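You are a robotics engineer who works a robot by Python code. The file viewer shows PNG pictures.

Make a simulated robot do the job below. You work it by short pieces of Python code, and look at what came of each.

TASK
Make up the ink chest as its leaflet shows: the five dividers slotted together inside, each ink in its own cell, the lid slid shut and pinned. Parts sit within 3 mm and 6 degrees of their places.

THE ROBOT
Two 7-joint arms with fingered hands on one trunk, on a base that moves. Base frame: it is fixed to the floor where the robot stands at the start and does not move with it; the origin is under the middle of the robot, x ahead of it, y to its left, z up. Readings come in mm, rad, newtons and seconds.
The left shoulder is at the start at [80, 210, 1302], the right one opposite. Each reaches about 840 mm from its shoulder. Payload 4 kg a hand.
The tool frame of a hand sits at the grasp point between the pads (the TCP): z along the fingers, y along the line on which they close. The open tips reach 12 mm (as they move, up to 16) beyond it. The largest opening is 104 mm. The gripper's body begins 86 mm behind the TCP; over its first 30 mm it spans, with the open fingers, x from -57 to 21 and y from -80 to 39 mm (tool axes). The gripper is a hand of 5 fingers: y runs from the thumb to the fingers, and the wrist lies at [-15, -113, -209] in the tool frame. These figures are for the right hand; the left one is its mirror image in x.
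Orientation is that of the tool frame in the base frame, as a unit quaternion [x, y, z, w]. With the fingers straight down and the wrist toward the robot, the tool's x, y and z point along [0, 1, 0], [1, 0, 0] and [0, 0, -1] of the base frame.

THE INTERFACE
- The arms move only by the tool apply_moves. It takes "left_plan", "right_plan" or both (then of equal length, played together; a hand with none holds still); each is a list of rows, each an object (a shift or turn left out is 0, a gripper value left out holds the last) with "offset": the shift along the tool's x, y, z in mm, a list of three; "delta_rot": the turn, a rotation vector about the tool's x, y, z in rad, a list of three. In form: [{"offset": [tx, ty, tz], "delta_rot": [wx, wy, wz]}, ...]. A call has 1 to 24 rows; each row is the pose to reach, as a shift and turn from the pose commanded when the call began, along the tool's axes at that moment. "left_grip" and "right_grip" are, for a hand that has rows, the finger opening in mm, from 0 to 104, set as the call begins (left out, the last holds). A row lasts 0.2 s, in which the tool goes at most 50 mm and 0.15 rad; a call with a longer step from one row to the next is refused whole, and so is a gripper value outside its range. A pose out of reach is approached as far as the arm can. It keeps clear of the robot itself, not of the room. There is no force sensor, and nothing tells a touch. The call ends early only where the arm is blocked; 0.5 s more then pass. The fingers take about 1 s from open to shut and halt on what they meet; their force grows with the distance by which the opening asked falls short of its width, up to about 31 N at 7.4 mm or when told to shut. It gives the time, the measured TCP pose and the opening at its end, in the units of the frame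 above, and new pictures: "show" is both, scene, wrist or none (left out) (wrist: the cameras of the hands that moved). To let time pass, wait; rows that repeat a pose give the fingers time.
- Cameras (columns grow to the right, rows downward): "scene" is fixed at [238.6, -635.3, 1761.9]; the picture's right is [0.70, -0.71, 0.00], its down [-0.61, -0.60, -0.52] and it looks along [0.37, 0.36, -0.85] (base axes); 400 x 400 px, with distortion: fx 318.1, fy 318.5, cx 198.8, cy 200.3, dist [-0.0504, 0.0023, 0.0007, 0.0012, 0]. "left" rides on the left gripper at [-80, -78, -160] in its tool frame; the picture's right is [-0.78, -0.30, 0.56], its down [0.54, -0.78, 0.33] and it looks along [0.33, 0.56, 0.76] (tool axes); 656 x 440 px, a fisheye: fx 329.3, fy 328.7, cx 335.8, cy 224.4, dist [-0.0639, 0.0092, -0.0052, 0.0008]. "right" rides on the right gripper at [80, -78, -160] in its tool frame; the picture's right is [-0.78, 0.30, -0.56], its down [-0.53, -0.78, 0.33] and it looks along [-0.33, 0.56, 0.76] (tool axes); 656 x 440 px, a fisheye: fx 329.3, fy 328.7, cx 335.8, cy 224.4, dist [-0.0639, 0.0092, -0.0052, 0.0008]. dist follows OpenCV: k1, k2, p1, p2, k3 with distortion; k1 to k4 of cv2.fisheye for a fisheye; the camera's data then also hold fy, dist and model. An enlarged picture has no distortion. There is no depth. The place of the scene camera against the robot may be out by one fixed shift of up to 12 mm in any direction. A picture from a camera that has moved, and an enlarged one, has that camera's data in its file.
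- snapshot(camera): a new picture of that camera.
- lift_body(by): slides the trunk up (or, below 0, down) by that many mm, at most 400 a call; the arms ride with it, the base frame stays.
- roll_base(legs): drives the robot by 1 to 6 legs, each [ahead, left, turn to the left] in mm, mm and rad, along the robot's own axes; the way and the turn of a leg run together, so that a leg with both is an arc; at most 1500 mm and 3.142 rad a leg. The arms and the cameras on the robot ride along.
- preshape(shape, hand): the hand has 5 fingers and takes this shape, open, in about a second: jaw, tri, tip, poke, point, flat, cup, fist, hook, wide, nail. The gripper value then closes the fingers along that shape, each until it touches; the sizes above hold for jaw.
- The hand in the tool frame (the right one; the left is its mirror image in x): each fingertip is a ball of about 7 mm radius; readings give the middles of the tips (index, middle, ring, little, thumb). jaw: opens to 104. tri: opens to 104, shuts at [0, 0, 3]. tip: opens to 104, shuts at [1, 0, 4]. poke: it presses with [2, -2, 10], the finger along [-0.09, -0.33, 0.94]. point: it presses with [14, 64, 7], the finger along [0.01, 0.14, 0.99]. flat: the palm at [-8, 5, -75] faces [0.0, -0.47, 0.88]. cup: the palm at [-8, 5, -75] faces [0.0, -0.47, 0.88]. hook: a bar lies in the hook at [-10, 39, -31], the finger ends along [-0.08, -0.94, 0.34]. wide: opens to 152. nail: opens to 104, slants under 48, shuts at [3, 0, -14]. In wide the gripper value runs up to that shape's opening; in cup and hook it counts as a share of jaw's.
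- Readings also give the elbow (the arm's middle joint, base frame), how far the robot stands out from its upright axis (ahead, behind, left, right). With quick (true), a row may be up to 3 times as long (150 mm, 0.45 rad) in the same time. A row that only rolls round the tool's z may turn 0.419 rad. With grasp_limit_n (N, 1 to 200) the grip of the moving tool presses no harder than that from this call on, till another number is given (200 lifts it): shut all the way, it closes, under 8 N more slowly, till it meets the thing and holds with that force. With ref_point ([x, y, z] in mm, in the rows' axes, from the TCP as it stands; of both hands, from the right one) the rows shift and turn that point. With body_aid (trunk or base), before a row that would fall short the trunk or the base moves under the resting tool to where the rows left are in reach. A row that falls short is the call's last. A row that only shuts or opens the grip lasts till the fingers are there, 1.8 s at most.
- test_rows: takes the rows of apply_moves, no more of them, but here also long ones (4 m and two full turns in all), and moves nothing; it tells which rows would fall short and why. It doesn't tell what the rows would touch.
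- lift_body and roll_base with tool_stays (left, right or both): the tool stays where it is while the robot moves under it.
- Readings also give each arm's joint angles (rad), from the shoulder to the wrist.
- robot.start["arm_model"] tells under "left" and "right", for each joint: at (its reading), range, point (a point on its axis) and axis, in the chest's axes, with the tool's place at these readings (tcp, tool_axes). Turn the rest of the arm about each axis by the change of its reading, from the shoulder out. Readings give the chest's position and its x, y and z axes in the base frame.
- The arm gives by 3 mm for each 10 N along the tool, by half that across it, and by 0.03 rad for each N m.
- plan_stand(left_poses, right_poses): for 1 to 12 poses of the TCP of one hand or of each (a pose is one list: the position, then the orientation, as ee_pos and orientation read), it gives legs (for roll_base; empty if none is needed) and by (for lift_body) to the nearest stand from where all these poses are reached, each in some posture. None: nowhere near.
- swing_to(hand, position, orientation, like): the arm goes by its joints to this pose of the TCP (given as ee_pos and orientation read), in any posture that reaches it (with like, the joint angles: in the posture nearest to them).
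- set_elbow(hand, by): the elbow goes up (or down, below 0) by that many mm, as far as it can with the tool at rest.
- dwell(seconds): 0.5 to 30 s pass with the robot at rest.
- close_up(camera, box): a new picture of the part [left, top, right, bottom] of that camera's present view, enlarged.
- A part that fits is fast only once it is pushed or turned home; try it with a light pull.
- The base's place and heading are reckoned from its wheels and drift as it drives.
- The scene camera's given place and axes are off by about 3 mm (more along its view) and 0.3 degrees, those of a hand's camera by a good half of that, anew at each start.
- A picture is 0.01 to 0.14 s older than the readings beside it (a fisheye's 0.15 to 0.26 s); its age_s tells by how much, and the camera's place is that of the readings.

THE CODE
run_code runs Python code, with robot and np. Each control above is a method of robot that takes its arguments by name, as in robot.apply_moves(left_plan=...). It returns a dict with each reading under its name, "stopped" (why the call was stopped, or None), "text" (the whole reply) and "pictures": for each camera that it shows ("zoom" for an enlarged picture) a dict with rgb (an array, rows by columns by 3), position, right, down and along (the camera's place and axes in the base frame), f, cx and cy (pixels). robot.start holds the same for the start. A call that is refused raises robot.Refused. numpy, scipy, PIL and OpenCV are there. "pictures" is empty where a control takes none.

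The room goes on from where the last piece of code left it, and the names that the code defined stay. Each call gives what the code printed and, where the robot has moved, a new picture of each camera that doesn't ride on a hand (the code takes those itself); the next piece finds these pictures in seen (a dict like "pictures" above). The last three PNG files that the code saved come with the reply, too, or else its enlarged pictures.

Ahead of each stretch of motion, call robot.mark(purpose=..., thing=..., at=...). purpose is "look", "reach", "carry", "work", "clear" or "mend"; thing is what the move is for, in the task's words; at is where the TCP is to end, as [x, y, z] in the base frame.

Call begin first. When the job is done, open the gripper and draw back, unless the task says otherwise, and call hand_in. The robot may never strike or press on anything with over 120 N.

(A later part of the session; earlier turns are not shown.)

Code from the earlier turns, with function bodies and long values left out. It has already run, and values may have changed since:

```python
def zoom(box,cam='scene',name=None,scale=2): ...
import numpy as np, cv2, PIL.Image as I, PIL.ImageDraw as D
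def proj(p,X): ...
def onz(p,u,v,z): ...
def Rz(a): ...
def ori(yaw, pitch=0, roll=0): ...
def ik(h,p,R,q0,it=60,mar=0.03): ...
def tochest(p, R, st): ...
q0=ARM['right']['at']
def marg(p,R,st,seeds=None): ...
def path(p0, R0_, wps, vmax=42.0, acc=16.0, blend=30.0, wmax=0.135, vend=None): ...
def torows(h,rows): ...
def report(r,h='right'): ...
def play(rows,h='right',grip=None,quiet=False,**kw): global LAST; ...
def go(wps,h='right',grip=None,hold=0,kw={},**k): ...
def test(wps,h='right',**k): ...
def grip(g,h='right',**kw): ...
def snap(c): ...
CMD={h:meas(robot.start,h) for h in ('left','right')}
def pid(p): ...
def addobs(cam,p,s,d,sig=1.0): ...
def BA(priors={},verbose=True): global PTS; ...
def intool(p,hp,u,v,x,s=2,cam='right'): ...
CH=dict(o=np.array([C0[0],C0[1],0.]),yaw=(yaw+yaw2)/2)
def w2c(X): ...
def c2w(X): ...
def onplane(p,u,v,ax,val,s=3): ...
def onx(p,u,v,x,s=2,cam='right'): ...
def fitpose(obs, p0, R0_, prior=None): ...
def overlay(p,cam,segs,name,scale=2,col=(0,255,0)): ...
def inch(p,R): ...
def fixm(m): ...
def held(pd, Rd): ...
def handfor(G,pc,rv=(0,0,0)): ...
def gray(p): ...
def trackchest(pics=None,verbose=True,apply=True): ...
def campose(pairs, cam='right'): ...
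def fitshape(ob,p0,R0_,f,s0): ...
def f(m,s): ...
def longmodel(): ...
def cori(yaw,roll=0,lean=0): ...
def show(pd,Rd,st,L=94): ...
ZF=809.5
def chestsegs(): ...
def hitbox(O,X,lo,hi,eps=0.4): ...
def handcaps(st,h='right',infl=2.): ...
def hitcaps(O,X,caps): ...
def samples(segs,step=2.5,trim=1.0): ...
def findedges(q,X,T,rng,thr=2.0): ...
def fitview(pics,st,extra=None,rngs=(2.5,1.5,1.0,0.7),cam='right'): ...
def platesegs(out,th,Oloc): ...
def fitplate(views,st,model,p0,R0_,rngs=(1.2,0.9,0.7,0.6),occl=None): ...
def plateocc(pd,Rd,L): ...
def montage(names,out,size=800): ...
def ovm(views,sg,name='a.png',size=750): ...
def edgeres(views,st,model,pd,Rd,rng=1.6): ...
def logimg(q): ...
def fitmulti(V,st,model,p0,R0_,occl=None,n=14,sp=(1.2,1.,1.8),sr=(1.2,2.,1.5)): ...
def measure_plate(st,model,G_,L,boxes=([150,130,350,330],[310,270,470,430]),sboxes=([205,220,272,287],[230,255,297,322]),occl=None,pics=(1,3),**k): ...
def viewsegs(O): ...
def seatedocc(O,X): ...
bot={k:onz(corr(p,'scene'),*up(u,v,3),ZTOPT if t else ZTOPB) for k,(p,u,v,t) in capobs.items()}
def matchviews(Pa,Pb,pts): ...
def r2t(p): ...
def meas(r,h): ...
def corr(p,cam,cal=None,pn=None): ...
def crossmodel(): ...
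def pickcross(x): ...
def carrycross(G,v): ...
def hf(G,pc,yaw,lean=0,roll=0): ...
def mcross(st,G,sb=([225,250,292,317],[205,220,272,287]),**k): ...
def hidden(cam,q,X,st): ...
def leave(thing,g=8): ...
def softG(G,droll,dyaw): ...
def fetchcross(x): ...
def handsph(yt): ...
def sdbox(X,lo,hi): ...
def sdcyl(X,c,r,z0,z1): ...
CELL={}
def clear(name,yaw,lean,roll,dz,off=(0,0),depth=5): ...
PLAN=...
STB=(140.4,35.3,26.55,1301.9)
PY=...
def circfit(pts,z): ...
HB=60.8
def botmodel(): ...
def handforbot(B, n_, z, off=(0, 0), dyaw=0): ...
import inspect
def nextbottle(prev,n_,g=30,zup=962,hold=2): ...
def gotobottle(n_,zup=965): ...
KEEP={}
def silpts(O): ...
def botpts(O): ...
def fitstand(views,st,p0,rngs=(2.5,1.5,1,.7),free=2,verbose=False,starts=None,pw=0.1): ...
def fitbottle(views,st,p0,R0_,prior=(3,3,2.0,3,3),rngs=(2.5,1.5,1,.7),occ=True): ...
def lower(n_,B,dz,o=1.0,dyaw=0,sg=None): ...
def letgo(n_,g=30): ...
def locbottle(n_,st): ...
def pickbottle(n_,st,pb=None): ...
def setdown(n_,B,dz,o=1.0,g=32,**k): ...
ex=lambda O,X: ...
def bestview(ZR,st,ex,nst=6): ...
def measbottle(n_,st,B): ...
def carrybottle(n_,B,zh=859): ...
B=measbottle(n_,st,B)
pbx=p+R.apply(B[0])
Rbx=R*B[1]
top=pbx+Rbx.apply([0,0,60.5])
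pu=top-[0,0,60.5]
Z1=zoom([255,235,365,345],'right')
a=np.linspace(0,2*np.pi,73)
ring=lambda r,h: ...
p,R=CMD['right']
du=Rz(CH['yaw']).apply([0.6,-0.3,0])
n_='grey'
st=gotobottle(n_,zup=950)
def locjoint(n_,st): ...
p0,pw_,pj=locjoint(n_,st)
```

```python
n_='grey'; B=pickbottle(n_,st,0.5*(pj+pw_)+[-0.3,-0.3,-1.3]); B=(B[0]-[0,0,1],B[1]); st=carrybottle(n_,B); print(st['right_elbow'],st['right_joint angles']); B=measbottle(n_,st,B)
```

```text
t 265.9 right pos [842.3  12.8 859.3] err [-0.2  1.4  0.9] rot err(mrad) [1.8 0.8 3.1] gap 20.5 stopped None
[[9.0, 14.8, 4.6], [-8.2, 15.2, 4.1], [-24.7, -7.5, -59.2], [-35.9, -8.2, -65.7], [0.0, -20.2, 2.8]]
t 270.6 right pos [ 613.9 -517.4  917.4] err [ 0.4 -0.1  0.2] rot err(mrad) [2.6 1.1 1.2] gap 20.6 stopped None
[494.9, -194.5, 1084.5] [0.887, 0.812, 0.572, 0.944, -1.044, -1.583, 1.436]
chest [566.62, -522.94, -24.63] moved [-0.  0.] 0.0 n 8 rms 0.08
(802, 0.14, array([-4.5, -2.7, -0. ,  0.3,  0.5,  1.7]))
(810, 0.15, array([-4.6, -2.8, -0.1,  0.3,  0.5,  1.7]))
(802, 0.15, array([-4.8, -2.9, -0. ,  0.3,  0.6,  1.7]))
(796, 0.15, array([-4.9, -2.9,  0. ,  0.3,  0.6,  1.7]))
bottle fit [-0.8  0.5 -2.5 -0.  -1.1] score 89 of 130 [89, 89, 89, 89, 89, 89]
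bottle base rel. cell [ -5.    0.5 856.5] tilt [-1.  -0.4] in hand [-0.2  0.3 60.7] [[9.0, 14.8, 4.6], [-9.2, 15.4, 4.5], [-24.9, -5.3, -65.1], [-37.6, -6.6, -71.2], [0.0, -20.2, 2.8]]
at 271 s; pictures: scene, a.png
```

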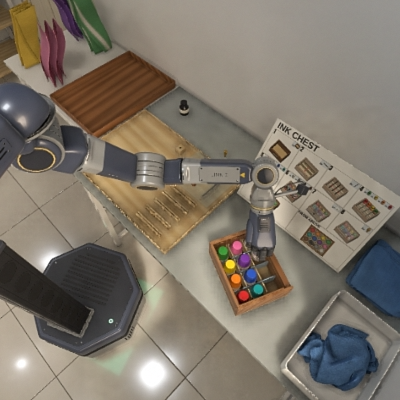

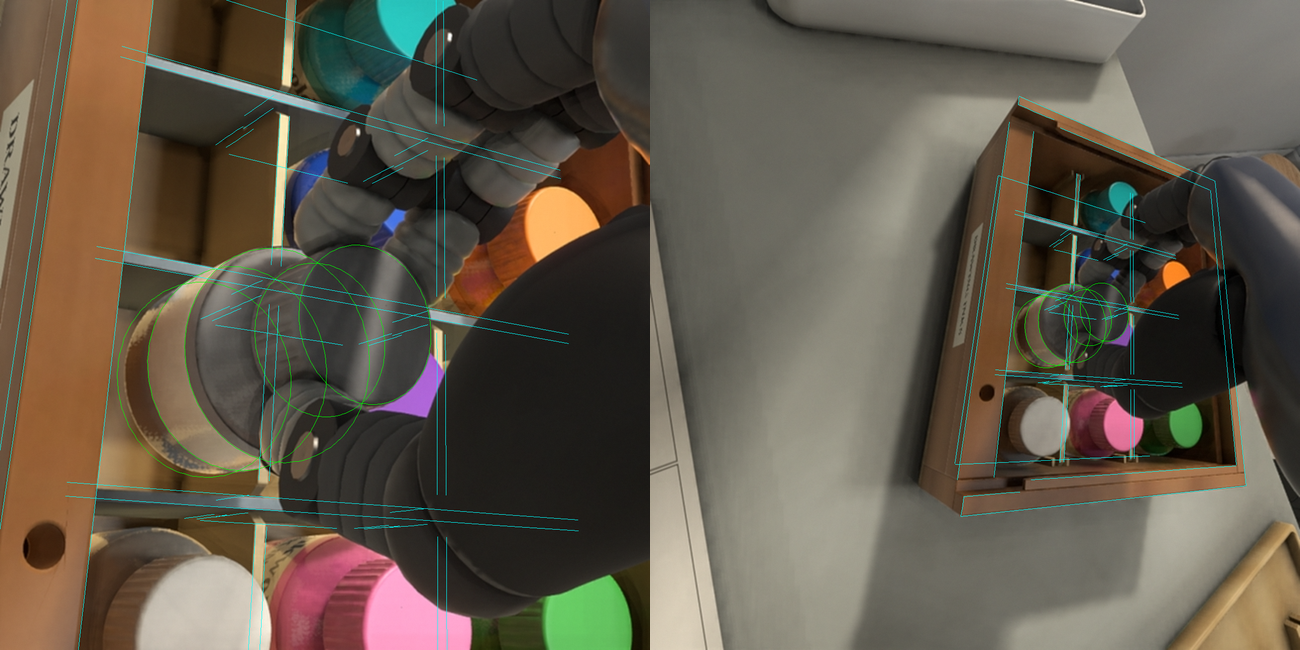

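```python
KEEP['grL']=zoom([235,320,315,400],'right'); KEEP['grR']=zoom([280,125,350,195],'right'); KEEP['hole']=zoom([235,280,285,330],'right'); KEEP['st2']=st
im=I.new('RGB',(1500,500))
for i_,k_ in enumerate(('grL','grR','hole')): im.paste(I.fromarray(KEEP[k_]['rgb']).resize((500,500)),(500*i_,0))
setdown('grey',B,1.0,g=31)
n_='black'; st=gotobottle(n_,zup=950); print(st['right_elbow'],st['right_joint angles'])
z=zoom([190,200,310,330],'scene','s.png',1); trackchest()
im.save('g.png')
p0,pw_,pj=locjoint(n_,st)
```

```text
t 273.0 right pos [ 619.4 -518.8  870.9] err [ 1.3  0.6 -0.3] rot err(mrad) [ 3.7 -3.6  1.2] gap 20.6 stopped None
tips [[9.0, 14.8, 4.6], [-9.2, 15.4, 4.5], [-24.9, -5.3, -65.1], [-37.6, -6.6, -71.2], [0.0, -20.2, 2.8]]
chest [566.62, -522.95, -24.63] moved [-0. -0.] 0.0 n 8 rms 0.08
t 274.5 right pos [ 619.5 -518.7  871.2] err [ 1.4  0.7 -0. ] rot err(mrad) [ 3.7 -3.6  1.2] gap 30.2 stopped None
t 280.8 right pos [918.  117.8 885.8] err [-0.3  1.5 -0.2] rot err(mrad) [-1.6  1.3  1.6] gap 30.2 stopped None
[524.5, -25.0, 1121.5] [0.066, 0.988, 0.099, 0.445, -0.204, -0.792, 0.197]
chest [566.63, -522.96, -24.64] moved [ 0. -0.] -0.01 n 12 rms 0.11
[(159, array([1.8, 1.5])), (159, array([1.8, 1.6])), (159, array([1.8, 1.6])), (159, array([1.8, 1.6])), (159, array([1.8, 1.6]))]
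stand fit [1.8 1.5] score 159 of 192
wrist [ 3.3  3.  -1.5]
stand fit [-0.1  0.3 -1.6] score 217 of 399
joint [ 2.1  2.3 -3.1]
at 281 s; pictures: scene, s.png, g.png, p.png
```

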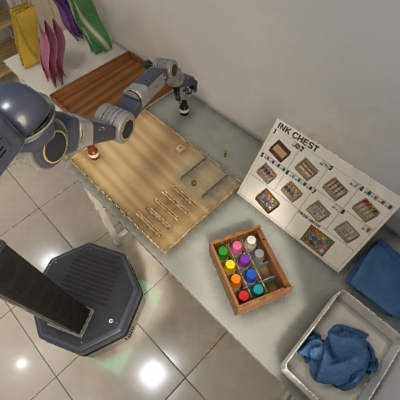

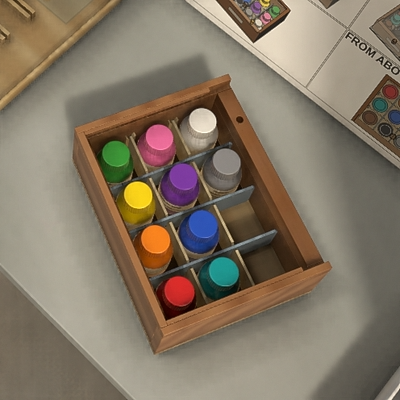

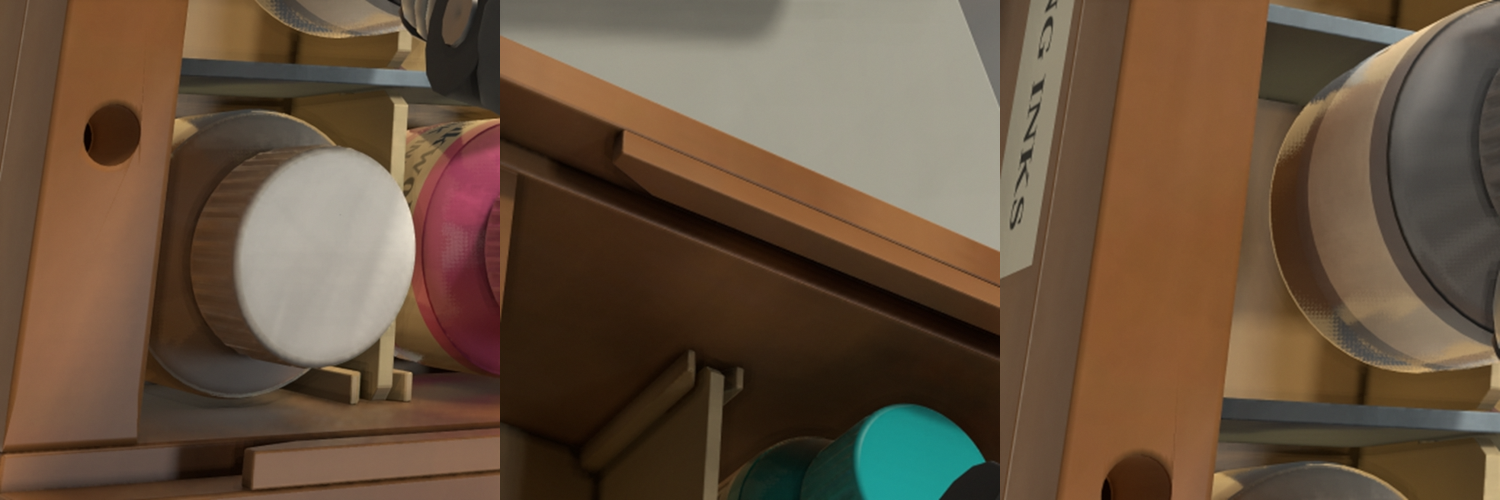

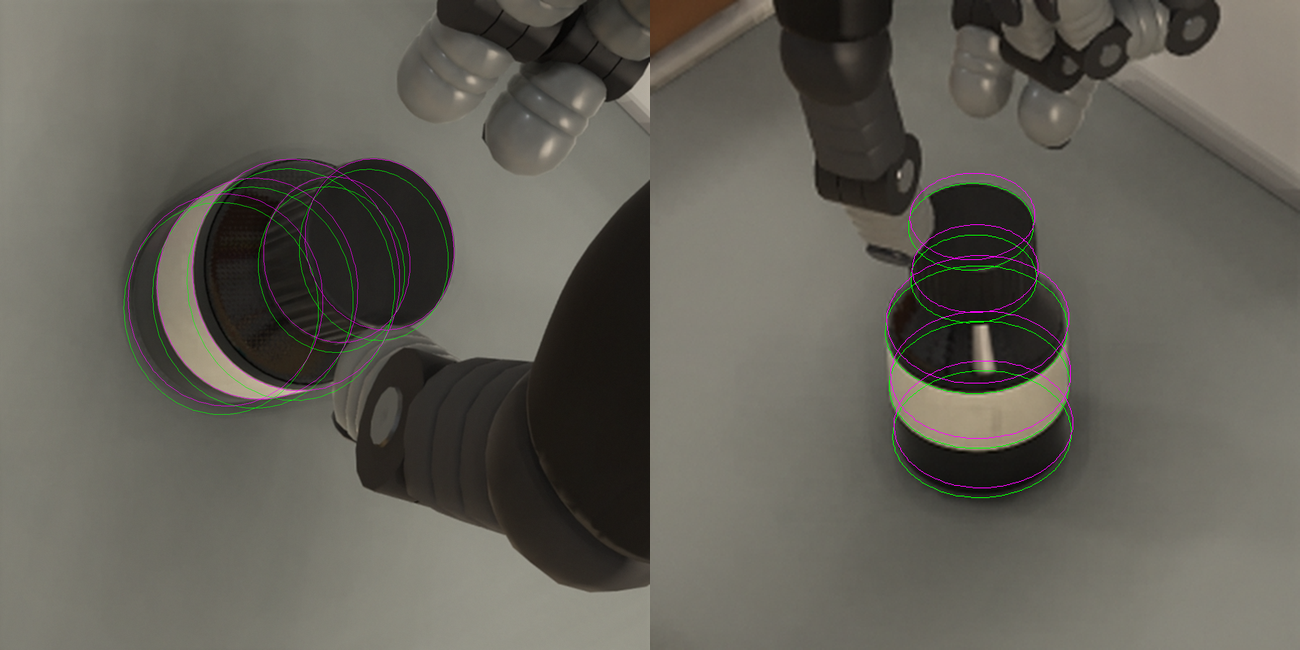

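```python
n_='black'; B=pickbottle(n_,st,0.5*(pj+pw_)+[0,-0.2,-1.6]); B=(B[0]-[0,0,0.5],B[1]); st=carrybottle(n_,B); print(st['right_elbow'],st['right_joint angles']); B=measbottle(n_,st,B)
```

```text
t 284.0 right pos [920.8 118.4 858. ] err [0.3 0.5 0.2] rot err(mrad) [-1.6  1.3  1.6] gap 19.8 stopped None
[[9.2, 16.1, 3.5], [-8.2, 16.8, 4.0], [-23.7, -7.3, -60.2], [-35.7, -8.3, -65.9], [-0.2, -19.8, 2.8]]
t 290.7 right pos [ 592.8 -560.   915.5] err [-0.7  0.9 -2.2] rot err(mrad) [7.1 1.4 1.4] gap 19.5 stopped None
[498.9, -221.4, 1094.0] [0.997, 0.862, 0.592, 0.855, -1.066, -1.499, 1.386]
chest [566.65, -522.93, -24.63] moved [0. 0.] 0.01 n 9 rms 0.09
(772, 0.13, array([-9.6, -2.9, -1.7, -0.2,  2.9, -2.5]))
(768, 0.13, array([-9.7, -3. , -1.6, -0.2,  2.9, -2.5]))
(774, 0.14, array([-9.6, -2.8, -1.8, -0.1,  2.9, -2.5]))
(774, 0.14, array([-9.8, -2.9, -1.7, -0.2,  2.9, -2.5]))
bottle fit [-1.   1.8 -0.5  1.2 -1.6] score 102 of 141 [102, 102, 102, 101, 101, 101]
bottle base rel. cell [ -5.7   2.8 858.6] tilt [-1.  -1.7] in hand [-1.6 -1.7 59.1] [[9.2, 16.1, 3.5], [-7.9, 17.5, 4.3], [-24.5, -4.6, -65.1], [-36.4, -6.4, -70.4], [-0.2, -19.8, 2.8]]
at 291 s; pictures: scene, a.png
```

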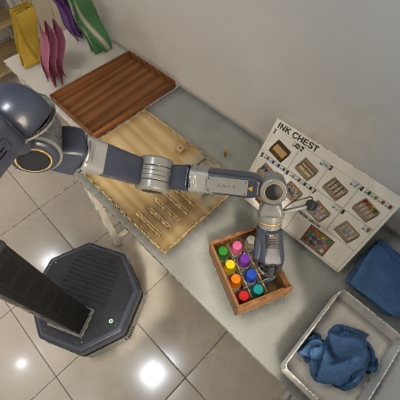

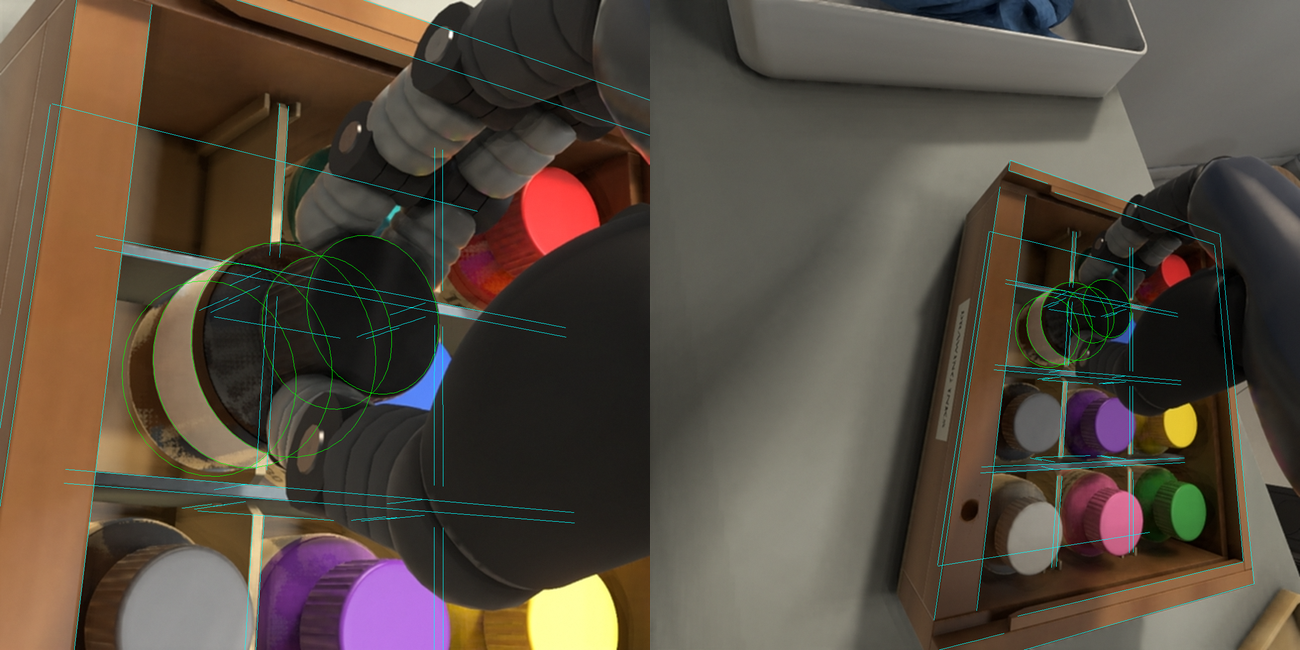

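```python
setdown('black',B,1.0,g=31)
p0,R0_=CMD['right']; b=bot['brown']
for yw in (15,30,45,0):
    Rk=ori(yw); w=[([p0[0],p0[1],950],R0_),([b[0],b[1],950],Rk),([b[0],b[1],864],Rk)]
    print(yw,test(w,blend=[25,35])[:400])
```

```text
t 292.7 right pos [ 598.5 -561.8  868.2] err [ 0.2  2.4 -1.5] rot err(mrad) [ 8.7 -3.7  3.8] gap 19.8 stopped None
tips [[9.1, 14.6, 3.7], [-8.8, 17.2, 4.0], [-24.5, -4.6, -65.1], [-36.4, -6.4, -70.4], [-0.2, -19.8, 2.8]]
chest [566.64, -522.93, -24.63] moved [-0. -0.] -0.0 n 9 rms 0.10
t 294.0 right pos [ 598.5 -562.3  868.3] err [ 0.2  1.9 -1.4] rot err(mrad) [ 8.7 -3.7  3.8] gap 31.3 stopped None
15 every row is in reach
right fingertips at the last pose, as now bent (base frame): [[530.0, 203.0, 861.0], [535.0, 186.0, 861.0], [510.0, 162.0, 924.0], [513.0, 150.0, 930.0], [488.0, 182.0, 862.0]]
30 every row is in reach
right fingertips at the last pose, as now bent (base frame): [[525.0, 207.0, 861.0], [535.0, 192.0, 861.0], [517.0, 163.0, 924.0], [522.0, 152.0, 930.0], [491.0, 177.0, 862.0]]
45 every row is in reach
right fingertips at the last pose, as now bent (base frame): [[520.0, 210.0, 861.0], [533.0, 198.0, 861.0], [523.0, 166.0, 924.0], [531.0, 156.0, 930.0], [494.0, 172.0, 862.0]]
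0 every row is in reach
right fingertips at the last pose, as now bent (base frame): [[533.0, 197.0, 861.0], [534.0, 179.0, 861.0], [504.0, 163.0, 924.0], [503.0, 151.0, 930.0], [488.0, 188.0, 862.0]]
at 294 s; pictures: scene, r.png
```

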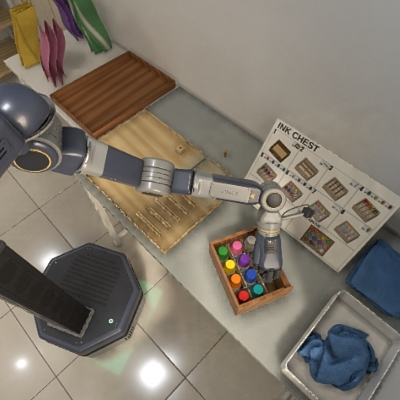

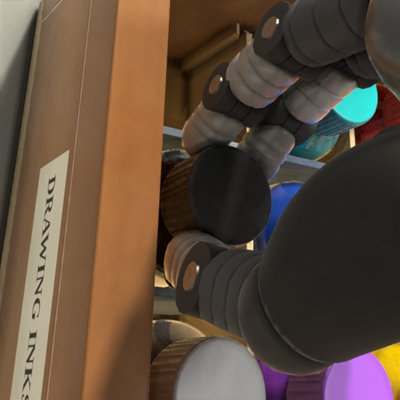

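```python
print(st['left_elbow'])
n_='brown'; PY[n_]=10; st=gotobottle(n_,zup=950); print(st['right_elbow'],st['right_joint angles'],st['left_elbow'])
z=zoom([190,200,310,330],'scene','s.png',1); trackchest()
pb=locbottle(n_,st)
```

```text
[327.8, 266.5, 1087.9]
t 300.5 right pos [511.3 191.5 886.8] err [0.6 1.1 0.8] rot err(mrad) [ 0.2 -2.8 -3.2] gap 31.3 stopped None
[315.0, -119.7, 999.7] [-0.384, 0.086, -0.415, 1.751, -0.534, -1.508, 1.044] [327.8, 266.5, 1087.9]
chest [566.63, -522.96, -24.64] moved [ 0. -0.] -0.01 n 12 rms 0.11
stand fit [ 1.5 -0.4] score 147 of 184
stand fit [ 0.5 -0.4 -1.3] score 148 of 181
offset from scene estimate [ 1.5 -0.4  0. ] [ 2.  -0.8 -1.3]
at 300 s; pictures: scene, s.png, p.png
```

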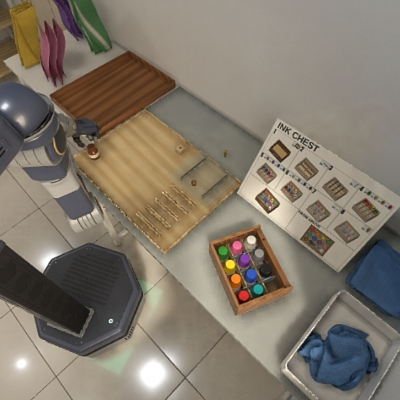

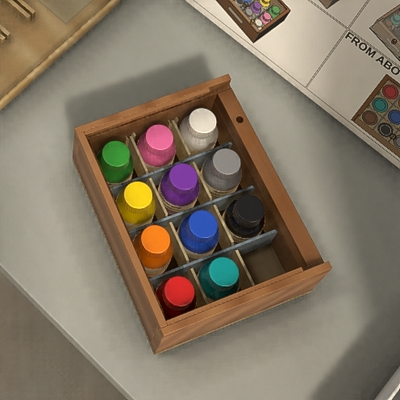

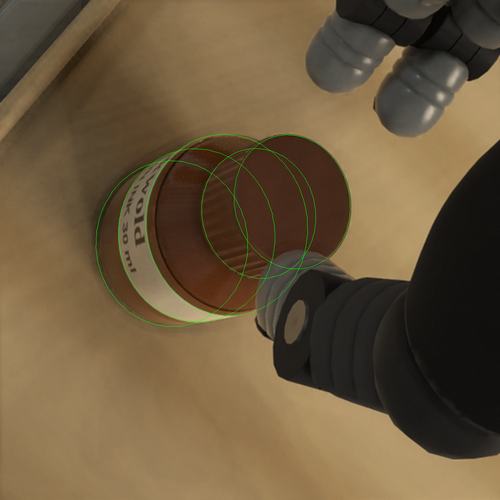

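```python
print({yw:[round(clear('brown',yw,0,0,dz,np.array([0,1.])*1.0,depth=6.5),1) for dz in (22,20,18)] for yw in (-25,-20,-10,0,10)})
PLAN['brown']=(-12,(0,1))
B=pickbottle(n_,st,pb+[0.4,0.2,-1.8]); B=(B[0]-[0,0,0.5],B[1]); st=carrybottle(n_,B); print(st['right_elbow'],st['right_joint angles']); B=measbottle(n_,st,B)
```

```text
{-25: [np.float64(0.7), np.float64(0.6), np.float64(0.6)], -20: [np.float64(2.7), np.float64(2.7), np.float64(0.7)], -10: [np.float64(4.7), np.float64(2.7), np.float64(0.7)], 0: [np.float64(4.8), np.float64(2.8), np.float64(0.9)], 10: [np.float64(4.7), np.float64(2.7), np.float64(0.7)]}
t 302.8 right pos [510.7 190.6 863. ] err [0.1 0.9 0.1] rot err(mrad) [ 0.2 -2.8 -3.2] gap 19.6 stopped None
[[9.8, 13.6, 4.1], [-8.8, 14.9, 4.2], [-25.0, -7.9, -56.6], [-35.1, -7.6, -62.1], [0.2, -21.0, 3.2]]
t 309.6 right pos [ 574.3 -600.1  915.1] err [-0.2 -0.1 -2.6] rot err(mrad) [4.5 0.  0.4] gap 17.9 stopped None
[478.4, -247.4, 1092.1] [1.18, 0.834, 0.977, 1.096, -0.138, -1.25, -0.979]
chest [566.52, -522.96, -24.61] moved [-0.1 -0. ] 0.03 n 8 rms 0.83
(916, 0.22, array([-5.1,  3.8,  0.6,  1.5,  1.7,  1.1]))
(929, 0.23, array([-5.8,  2.7,  0.5,  1.3,  1.8,  0.9]))
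(923, 0.23, array([-6. ,  3. ,  0.3,  1.4,  1.9,  1. ]))
(918, 0.23, array([-4.9,  3.8,  0.7,  1.5,  1.6,  1.1]))
bottle fit [-1.1 -1.8 -1.8  1.1  0.8] score 88 of 127 [88, 88, 88, 88, 88, 88]
bottle base rel. cell [ -6.3   3.5 857.2] tilt [ 1.1 -0.6] in hand [-1.7 -0.3 60.5] [[9.8, 13.6, 4.1], [-8.8, 14.9, 4.2], [-24.9, -4.1, -65.3], [-36.4, -5.6, -70.0], [0.3, -19.7, 2.8]]
at 310 s; pictures: scene, a.png
```

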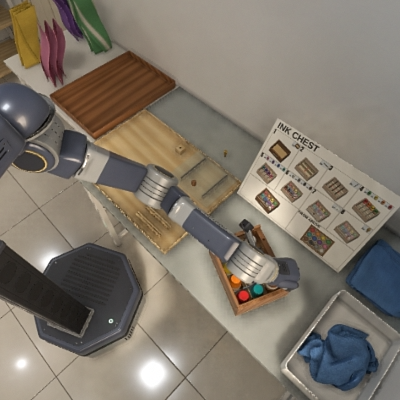

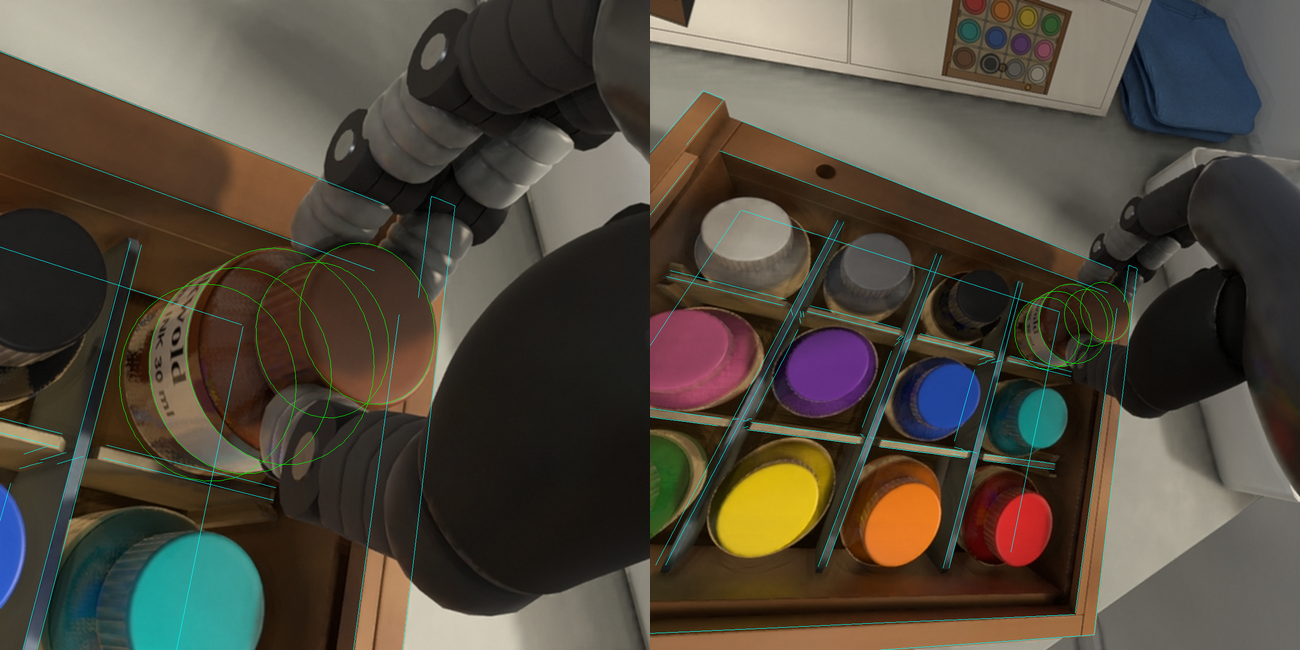

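```python
sg_=np.array([0,1.])
w=[handforbot(B,n_,853.5,(0.2,0.2)),handforbot(B,n_,845,(0.2,0.2)),handforbot(B,n_,ZF+17,(0,0.7))]
st=go(w,vmax=7,acc=5,blend=[1.5,3],vend=3); print(st['right_fingertips'])
z=zoom([235,195,405,365],'right','r.png',1); trackchest(apply=False)
```

```text
t 311.1 right pos [ 579.7 -603.1  885.5] err [ 1.5  1.  -1.5] rot err(mrad) [ 7.9 -0.8  1.7] gap 17.8 stopped None
[[10.2, 13.6, 4.2], [-8.5, 14.7, 4.1], [-24.9, -4.1, -65.3], [-36.4, -5.6, -70.0], [1.0, -20.2, 3.1]]
chest [566.63, -522.93, -24.65] moved [0.1 0.1] -0.05 n 7 rms 0.13
at 311 s; pictures: scene, r.png
```

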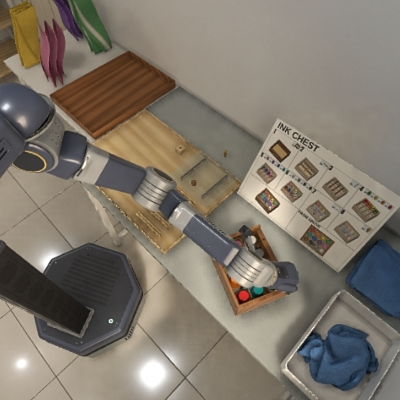

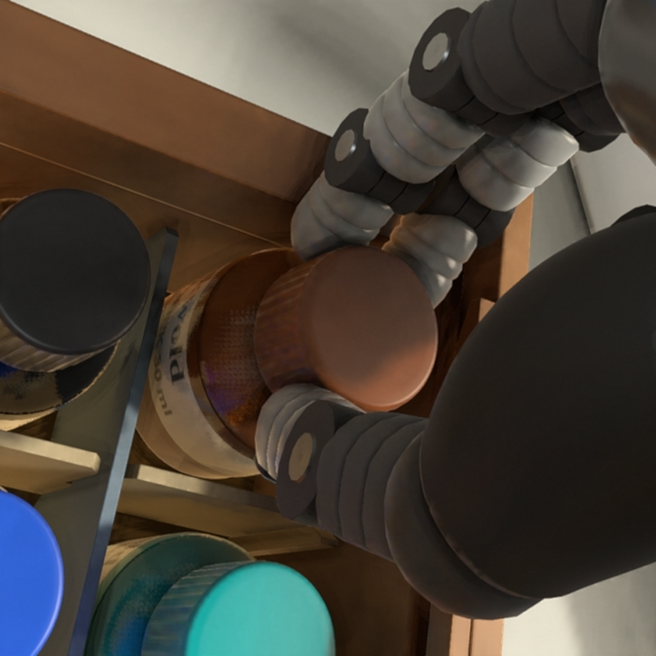

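```python
letgo('brown',31)
z=zoom([235,195,405,365],'right'); I.fromarray(z['rgb']).resize((400,400)).save('r.png')
I.fromarray(KEEP['lidS']['rgb']).resize((1000,1000),I.LANCZOS).save('l1.png'); print(KEEP['lidS']['rgb'].shape)
z=zoom([325,170,395,255],'scene'); I.fromarray(z['rgb']).resize((z['rgb'].shape[1]*3,z['rgb'].shape[0]*3),I.LANCZOS).save('l2.png')
```

```text
t 312.6 right pos [ 578.7 -604.4  885.6] err [ 0.5 -0.3 -1.4] rot err(mrad) [ 7.9 -0.8  1.7] gap 30.6 stopped None
(400, 400, 3)
at 313 s; pictures: scene, r.png, l1.png, l2.png
```

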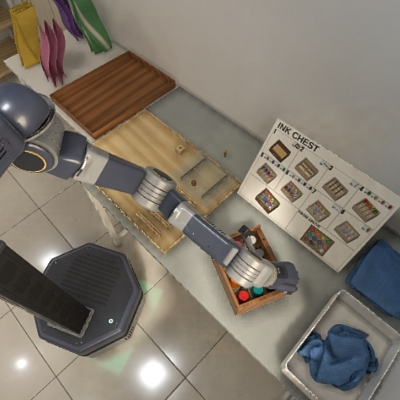

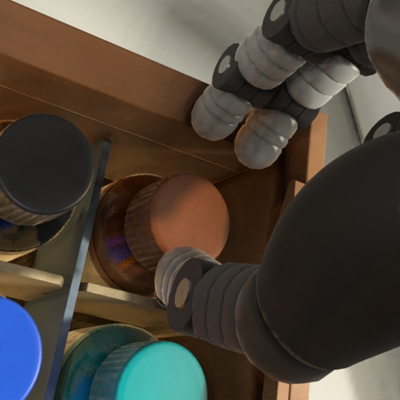

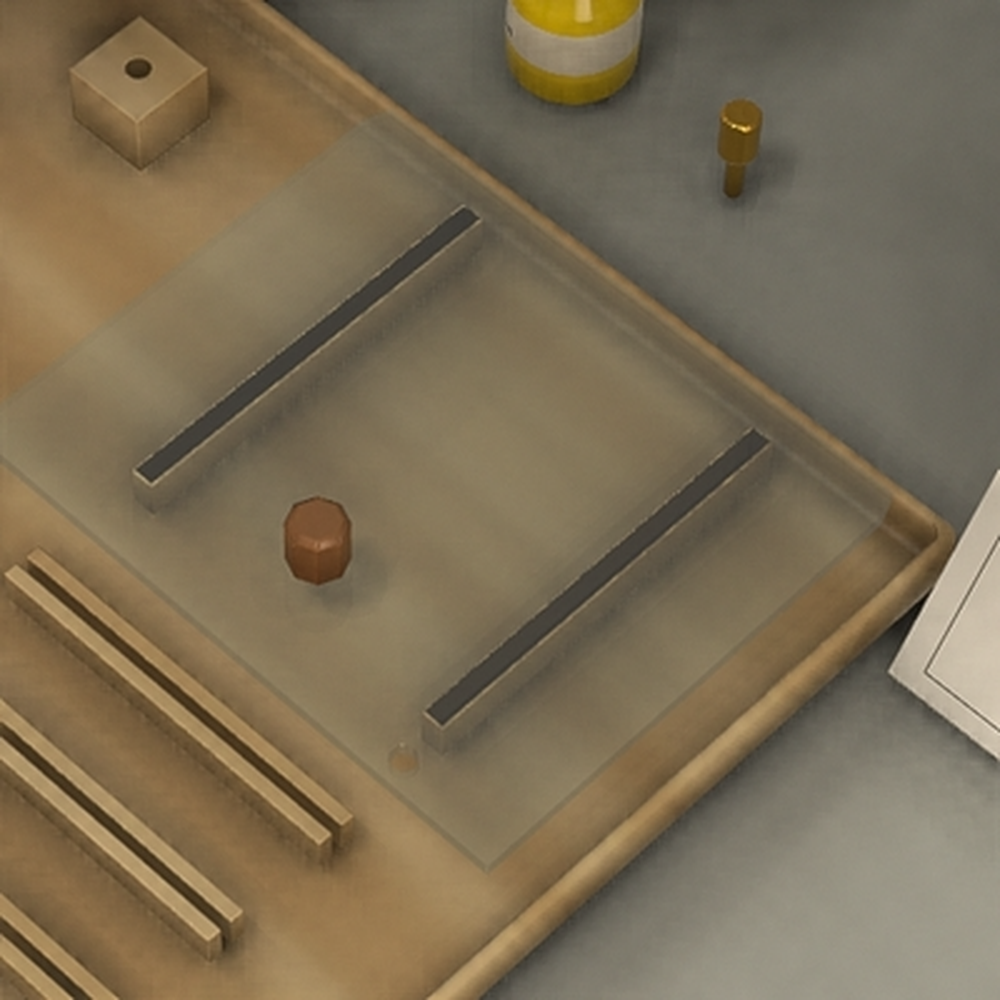

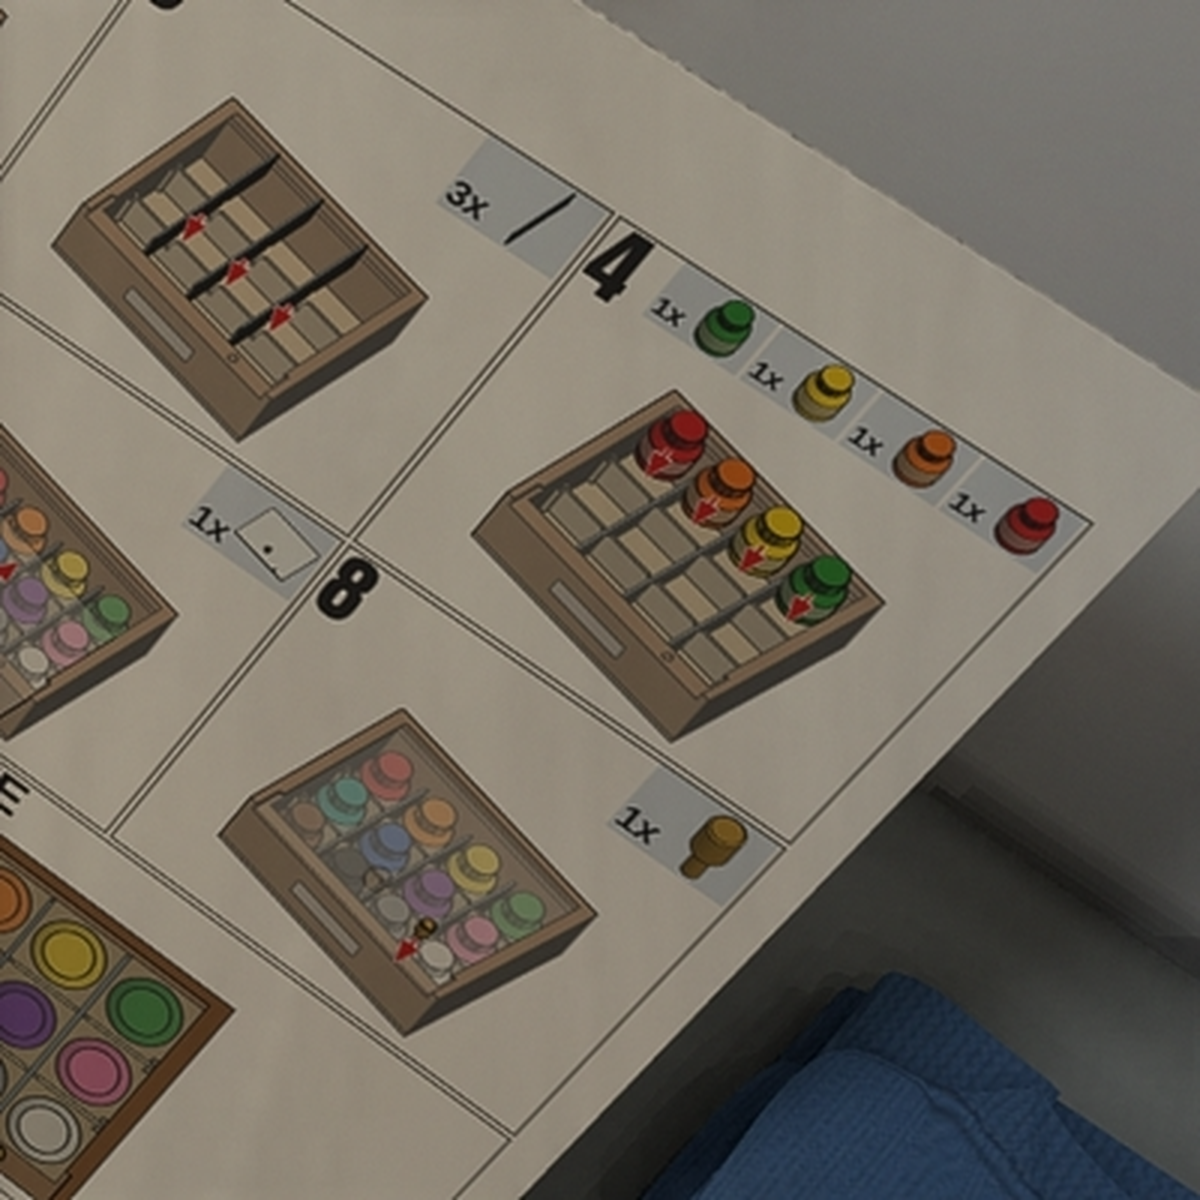

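```python
print(STB); 
am=robot.start['arm_model']['right']
print([ (j['range']) for j in am['joints']] if 'joints' in am else am)
r=robot.dwell(seconds=0.5) if False else None
Zl=[zoom([165,170,205,210]),zoom([185,145,225,185]),zoom([205,165,245,205]),zoom([190,185,220,215])]
im=I.new('RGB',(1400,1400))
for i_,z in enumerate(Zl): im.paste(I.fromarray(z['rgb']).resize((700,700),I.LANCZOS),(700*(i_%2),700*(i_//2)))
im.save('l1.png')
```

```text
(140.4, 35.3, 26.55, 1301.9)
{'at': [0.41033, 0.28519, 0.29775, 2.25881, 0.35849, -1.99683, -0.47839], 'range': [[-1.8675, 1.8675], [-1.15192, 2.16421], [-2.56563, 2.56563], [0.03491, 2.56563], [-2.86234, 2.86234], [-2.00713, 2.00713], [-3.00197, 3.00197]], 'point': [[76.8, -208.8, 70.5], [77.0, -208.8, 0.5], [100.4, -219.0, -85.8], [140.6, -230.1, -292.6], [165.2, -260.4, -202.7], [245.5, -345.8, -35.8], [287.8, -345.9, -91.5]], 'axis': [[0.0023, -0.0009, -1.0], [-0.3989, -0.917, -0.0001], [0.2602, -0.1131, -0.9589], [-0.6393, -0.7644, -0.0833], [0.3938, -0.4186, 0.8184], [-0.367, -0.8879, -0.2775], [0.6046, -0.001, -0.7965]], 'slides': [False, False, False, False, False, False, False], 'tcp': [359.7, -331.1, -244.6], 'tool_axes': [[0.0004, 1.0, -0.0009], [1.0, -0.0004, 0.0035], [0.0035, -0.0009, -1.0]]}
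at 313 s; pictures: l1.png
```

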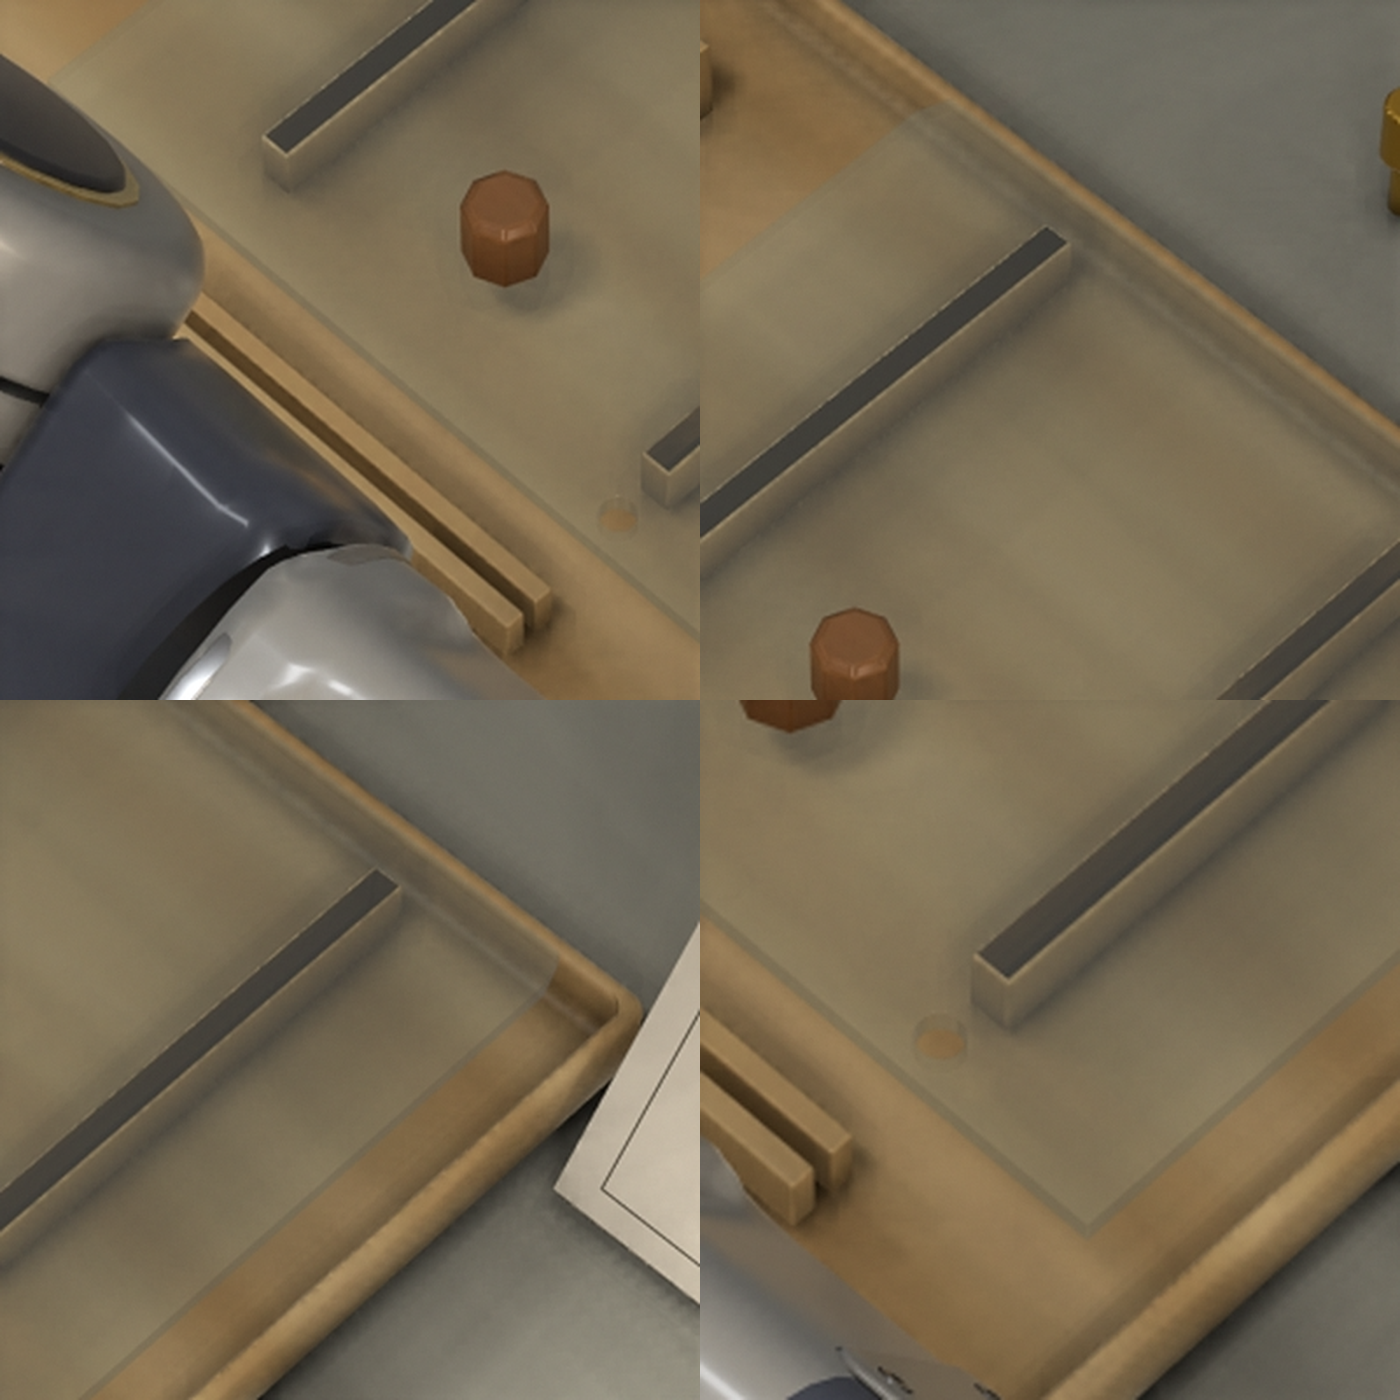

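```python
Q=[corr(z,'scene') for z in Zl]; QL=corr(KEEP['lidS'],'scene')
def pz(q,u,v,z,sc=1.75): return onz(q,(u+0.5)/sc-0.5,(v+0.5)/sc-0.5,z)
def height(q,top,botm,zb,sc=1.75):
    B_=pz(q,*botm,zb,sc); zs=np.linspace(zb,zb+40,401); d=[np.linalg.norm(pz(q,*top,z,sc)[:2]-B_[:2]) for z in zs]; return zs[int(np.argmin(d))],min(d),B_
print('rail',height(Q[0],(288,154),(291,192),805.5),height(Q[3],(307,280),(311,332),805.5))
zb=819.5
print('thick',height(Q[3],(387,525),(387,539),zb))
zt=zb+3.5
print('knob',height(Q[0],(505,202),(505,250),zt))
print('FR',pz(Q[3],387,539,zb),'hole',pz(Q[3],241,337,zt),pz(Q[3],240,350,zb))
print('BL',pz(Q[1],205,112,zt),pz(Q[1],255,98,zt),'BR',pz(Q[2],557,262,zt),pz(Q[2],542,293,zt))
print('left edge',pz(Q[1],0,272,zt),pz(Q[0],50,78,zt),'front edge',pz(Q[0],175,196,zb),pz(Q[0],699,640,zb),'right edge',pz(Q[2],80,699,zb))
print('rails',pz(Q[0],262,137,zb),pz(Q[1],350,226,zb),pz(Q[3],307,280,zb),pz(Q[2],402,186,zb))
I.fromarray(KEEP['lid1']['rgb']).resize((1312,880),I.LANCZOS).save('l2.png'); print(KEEP['lid1']['rgb'].shape)
z=zoom([188,177,200,189]); I.fromarray(z['rgb']).resize((700,700),I.LANCZOS).save('l1.png'); Zk=z
```

```text
rail (np.float64(819.3), np.float64(0.04287150137731011), array([ 665.4, -131.1,  805.5])) (np.float64(820.4), np.float64(0.762916200212587), array([ 664.9, -242. ,  805.5]))
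thick (np.float64(823.6), np.float64(0.0815863413497114), array([ 641. , -280.5,  819.5]))
knob (np.float64(840.2), np.float64(0.24829496609389173), array([ 678.2, -181.8,  823. ]))
FR [ 641.  -280.5  819.5] hole [ 649.2 -242.5  823. ] [ 649.  -242.5  819.5]
BL [792.5 -82.9 823. ] [802.9 -87.9 823. ] BR [ 799.6 -278.6  823. ] [ 791.6 -281.5  823. ]
left edge [730.5 -82.7 823. ] [642.4 -84.  823. ] front edge [ 641.8 -122.2  819.5] [ 641.4 -272.3  819.5] right edge [ 657.2 -279.1  819.5]
rails [ 664.5 -124.3  819.5] [ 793.9 -125.4  819.5] [ 664.8 -241.   819.5] [ 793.6 -241.7  819.5]
(656, 656, 3)
at 313 s; pictures: l2.png, l1.png
```

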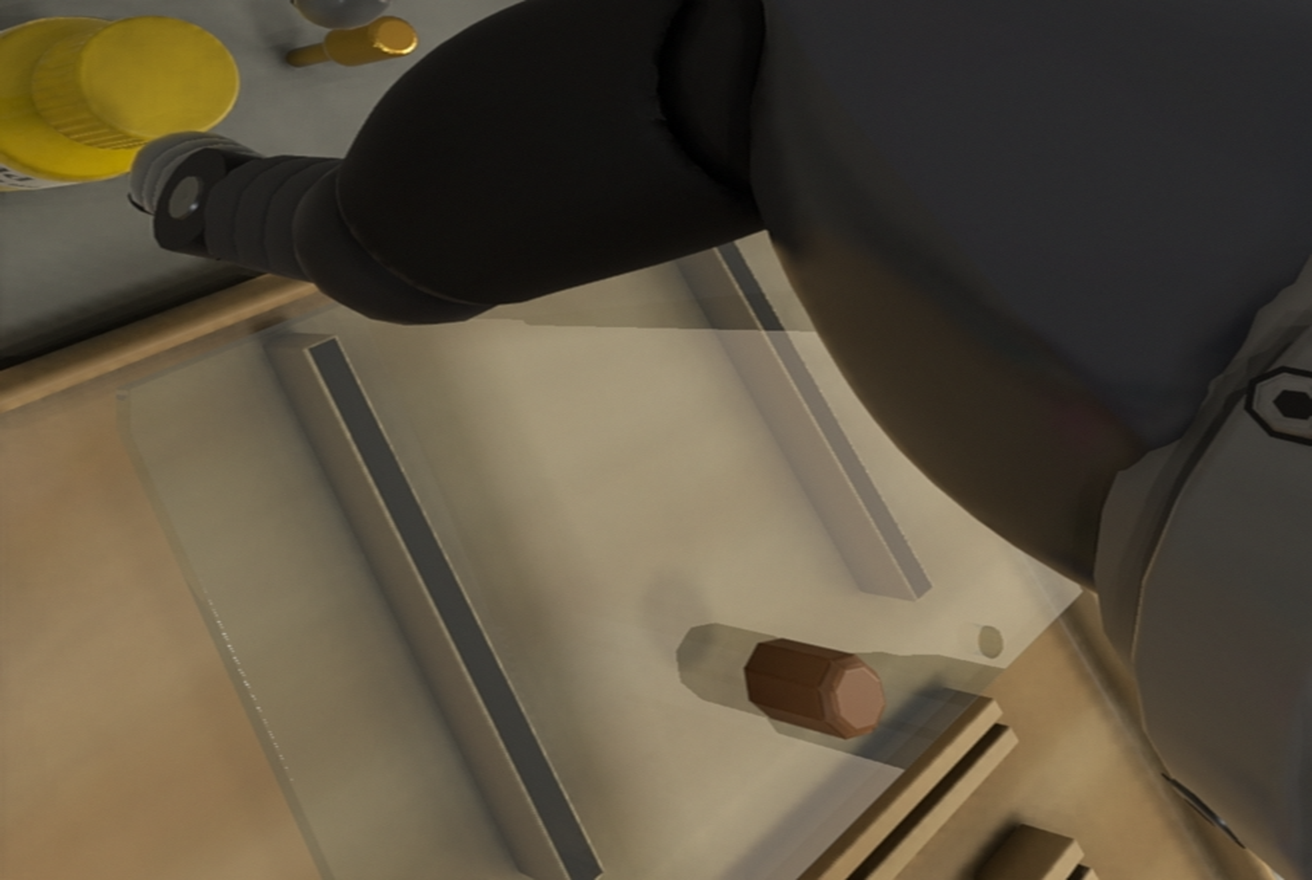

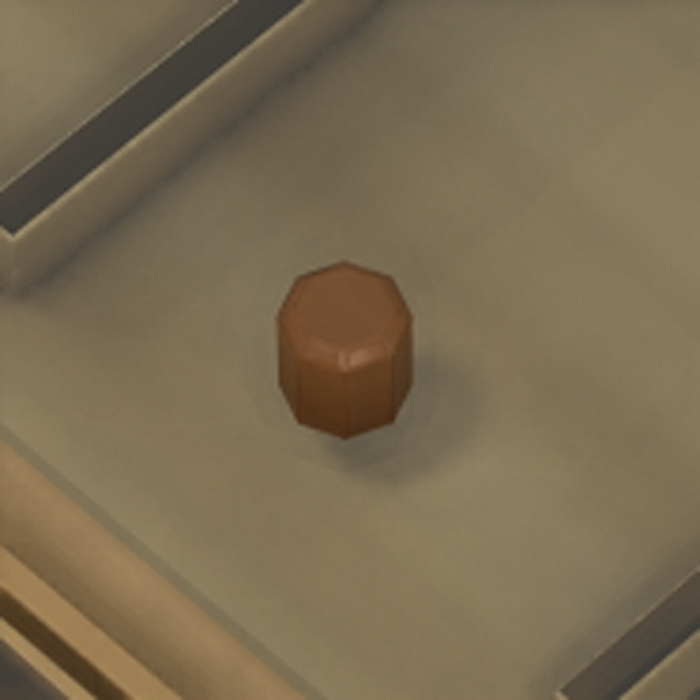

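```python
import time
print(st['stands out'],st['trunk travel left (down, up)'],st['robot x, y, heading'],st['chest position'])
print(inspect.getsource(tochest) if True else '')
KN=np.array([678.2,-181.8,835.])
PS=c2w(np.array([184,0,905.])); PE=c2w(np.array([46.4,0,890.]))
print(PS,PE)
t0=time.time(); print(marg(KN,ori(0),STB,[q0])); print(time.time()-t0)
```

```text
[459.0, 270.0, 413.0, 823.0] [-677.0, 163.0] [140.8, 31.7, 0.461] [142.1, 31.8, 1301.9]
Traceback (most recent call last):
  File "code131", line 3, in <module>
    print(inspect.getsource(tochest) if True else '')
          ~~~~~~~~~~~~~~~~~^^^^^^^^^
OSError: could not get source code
at 313 s; pictures: none, as the robot has not moved
```

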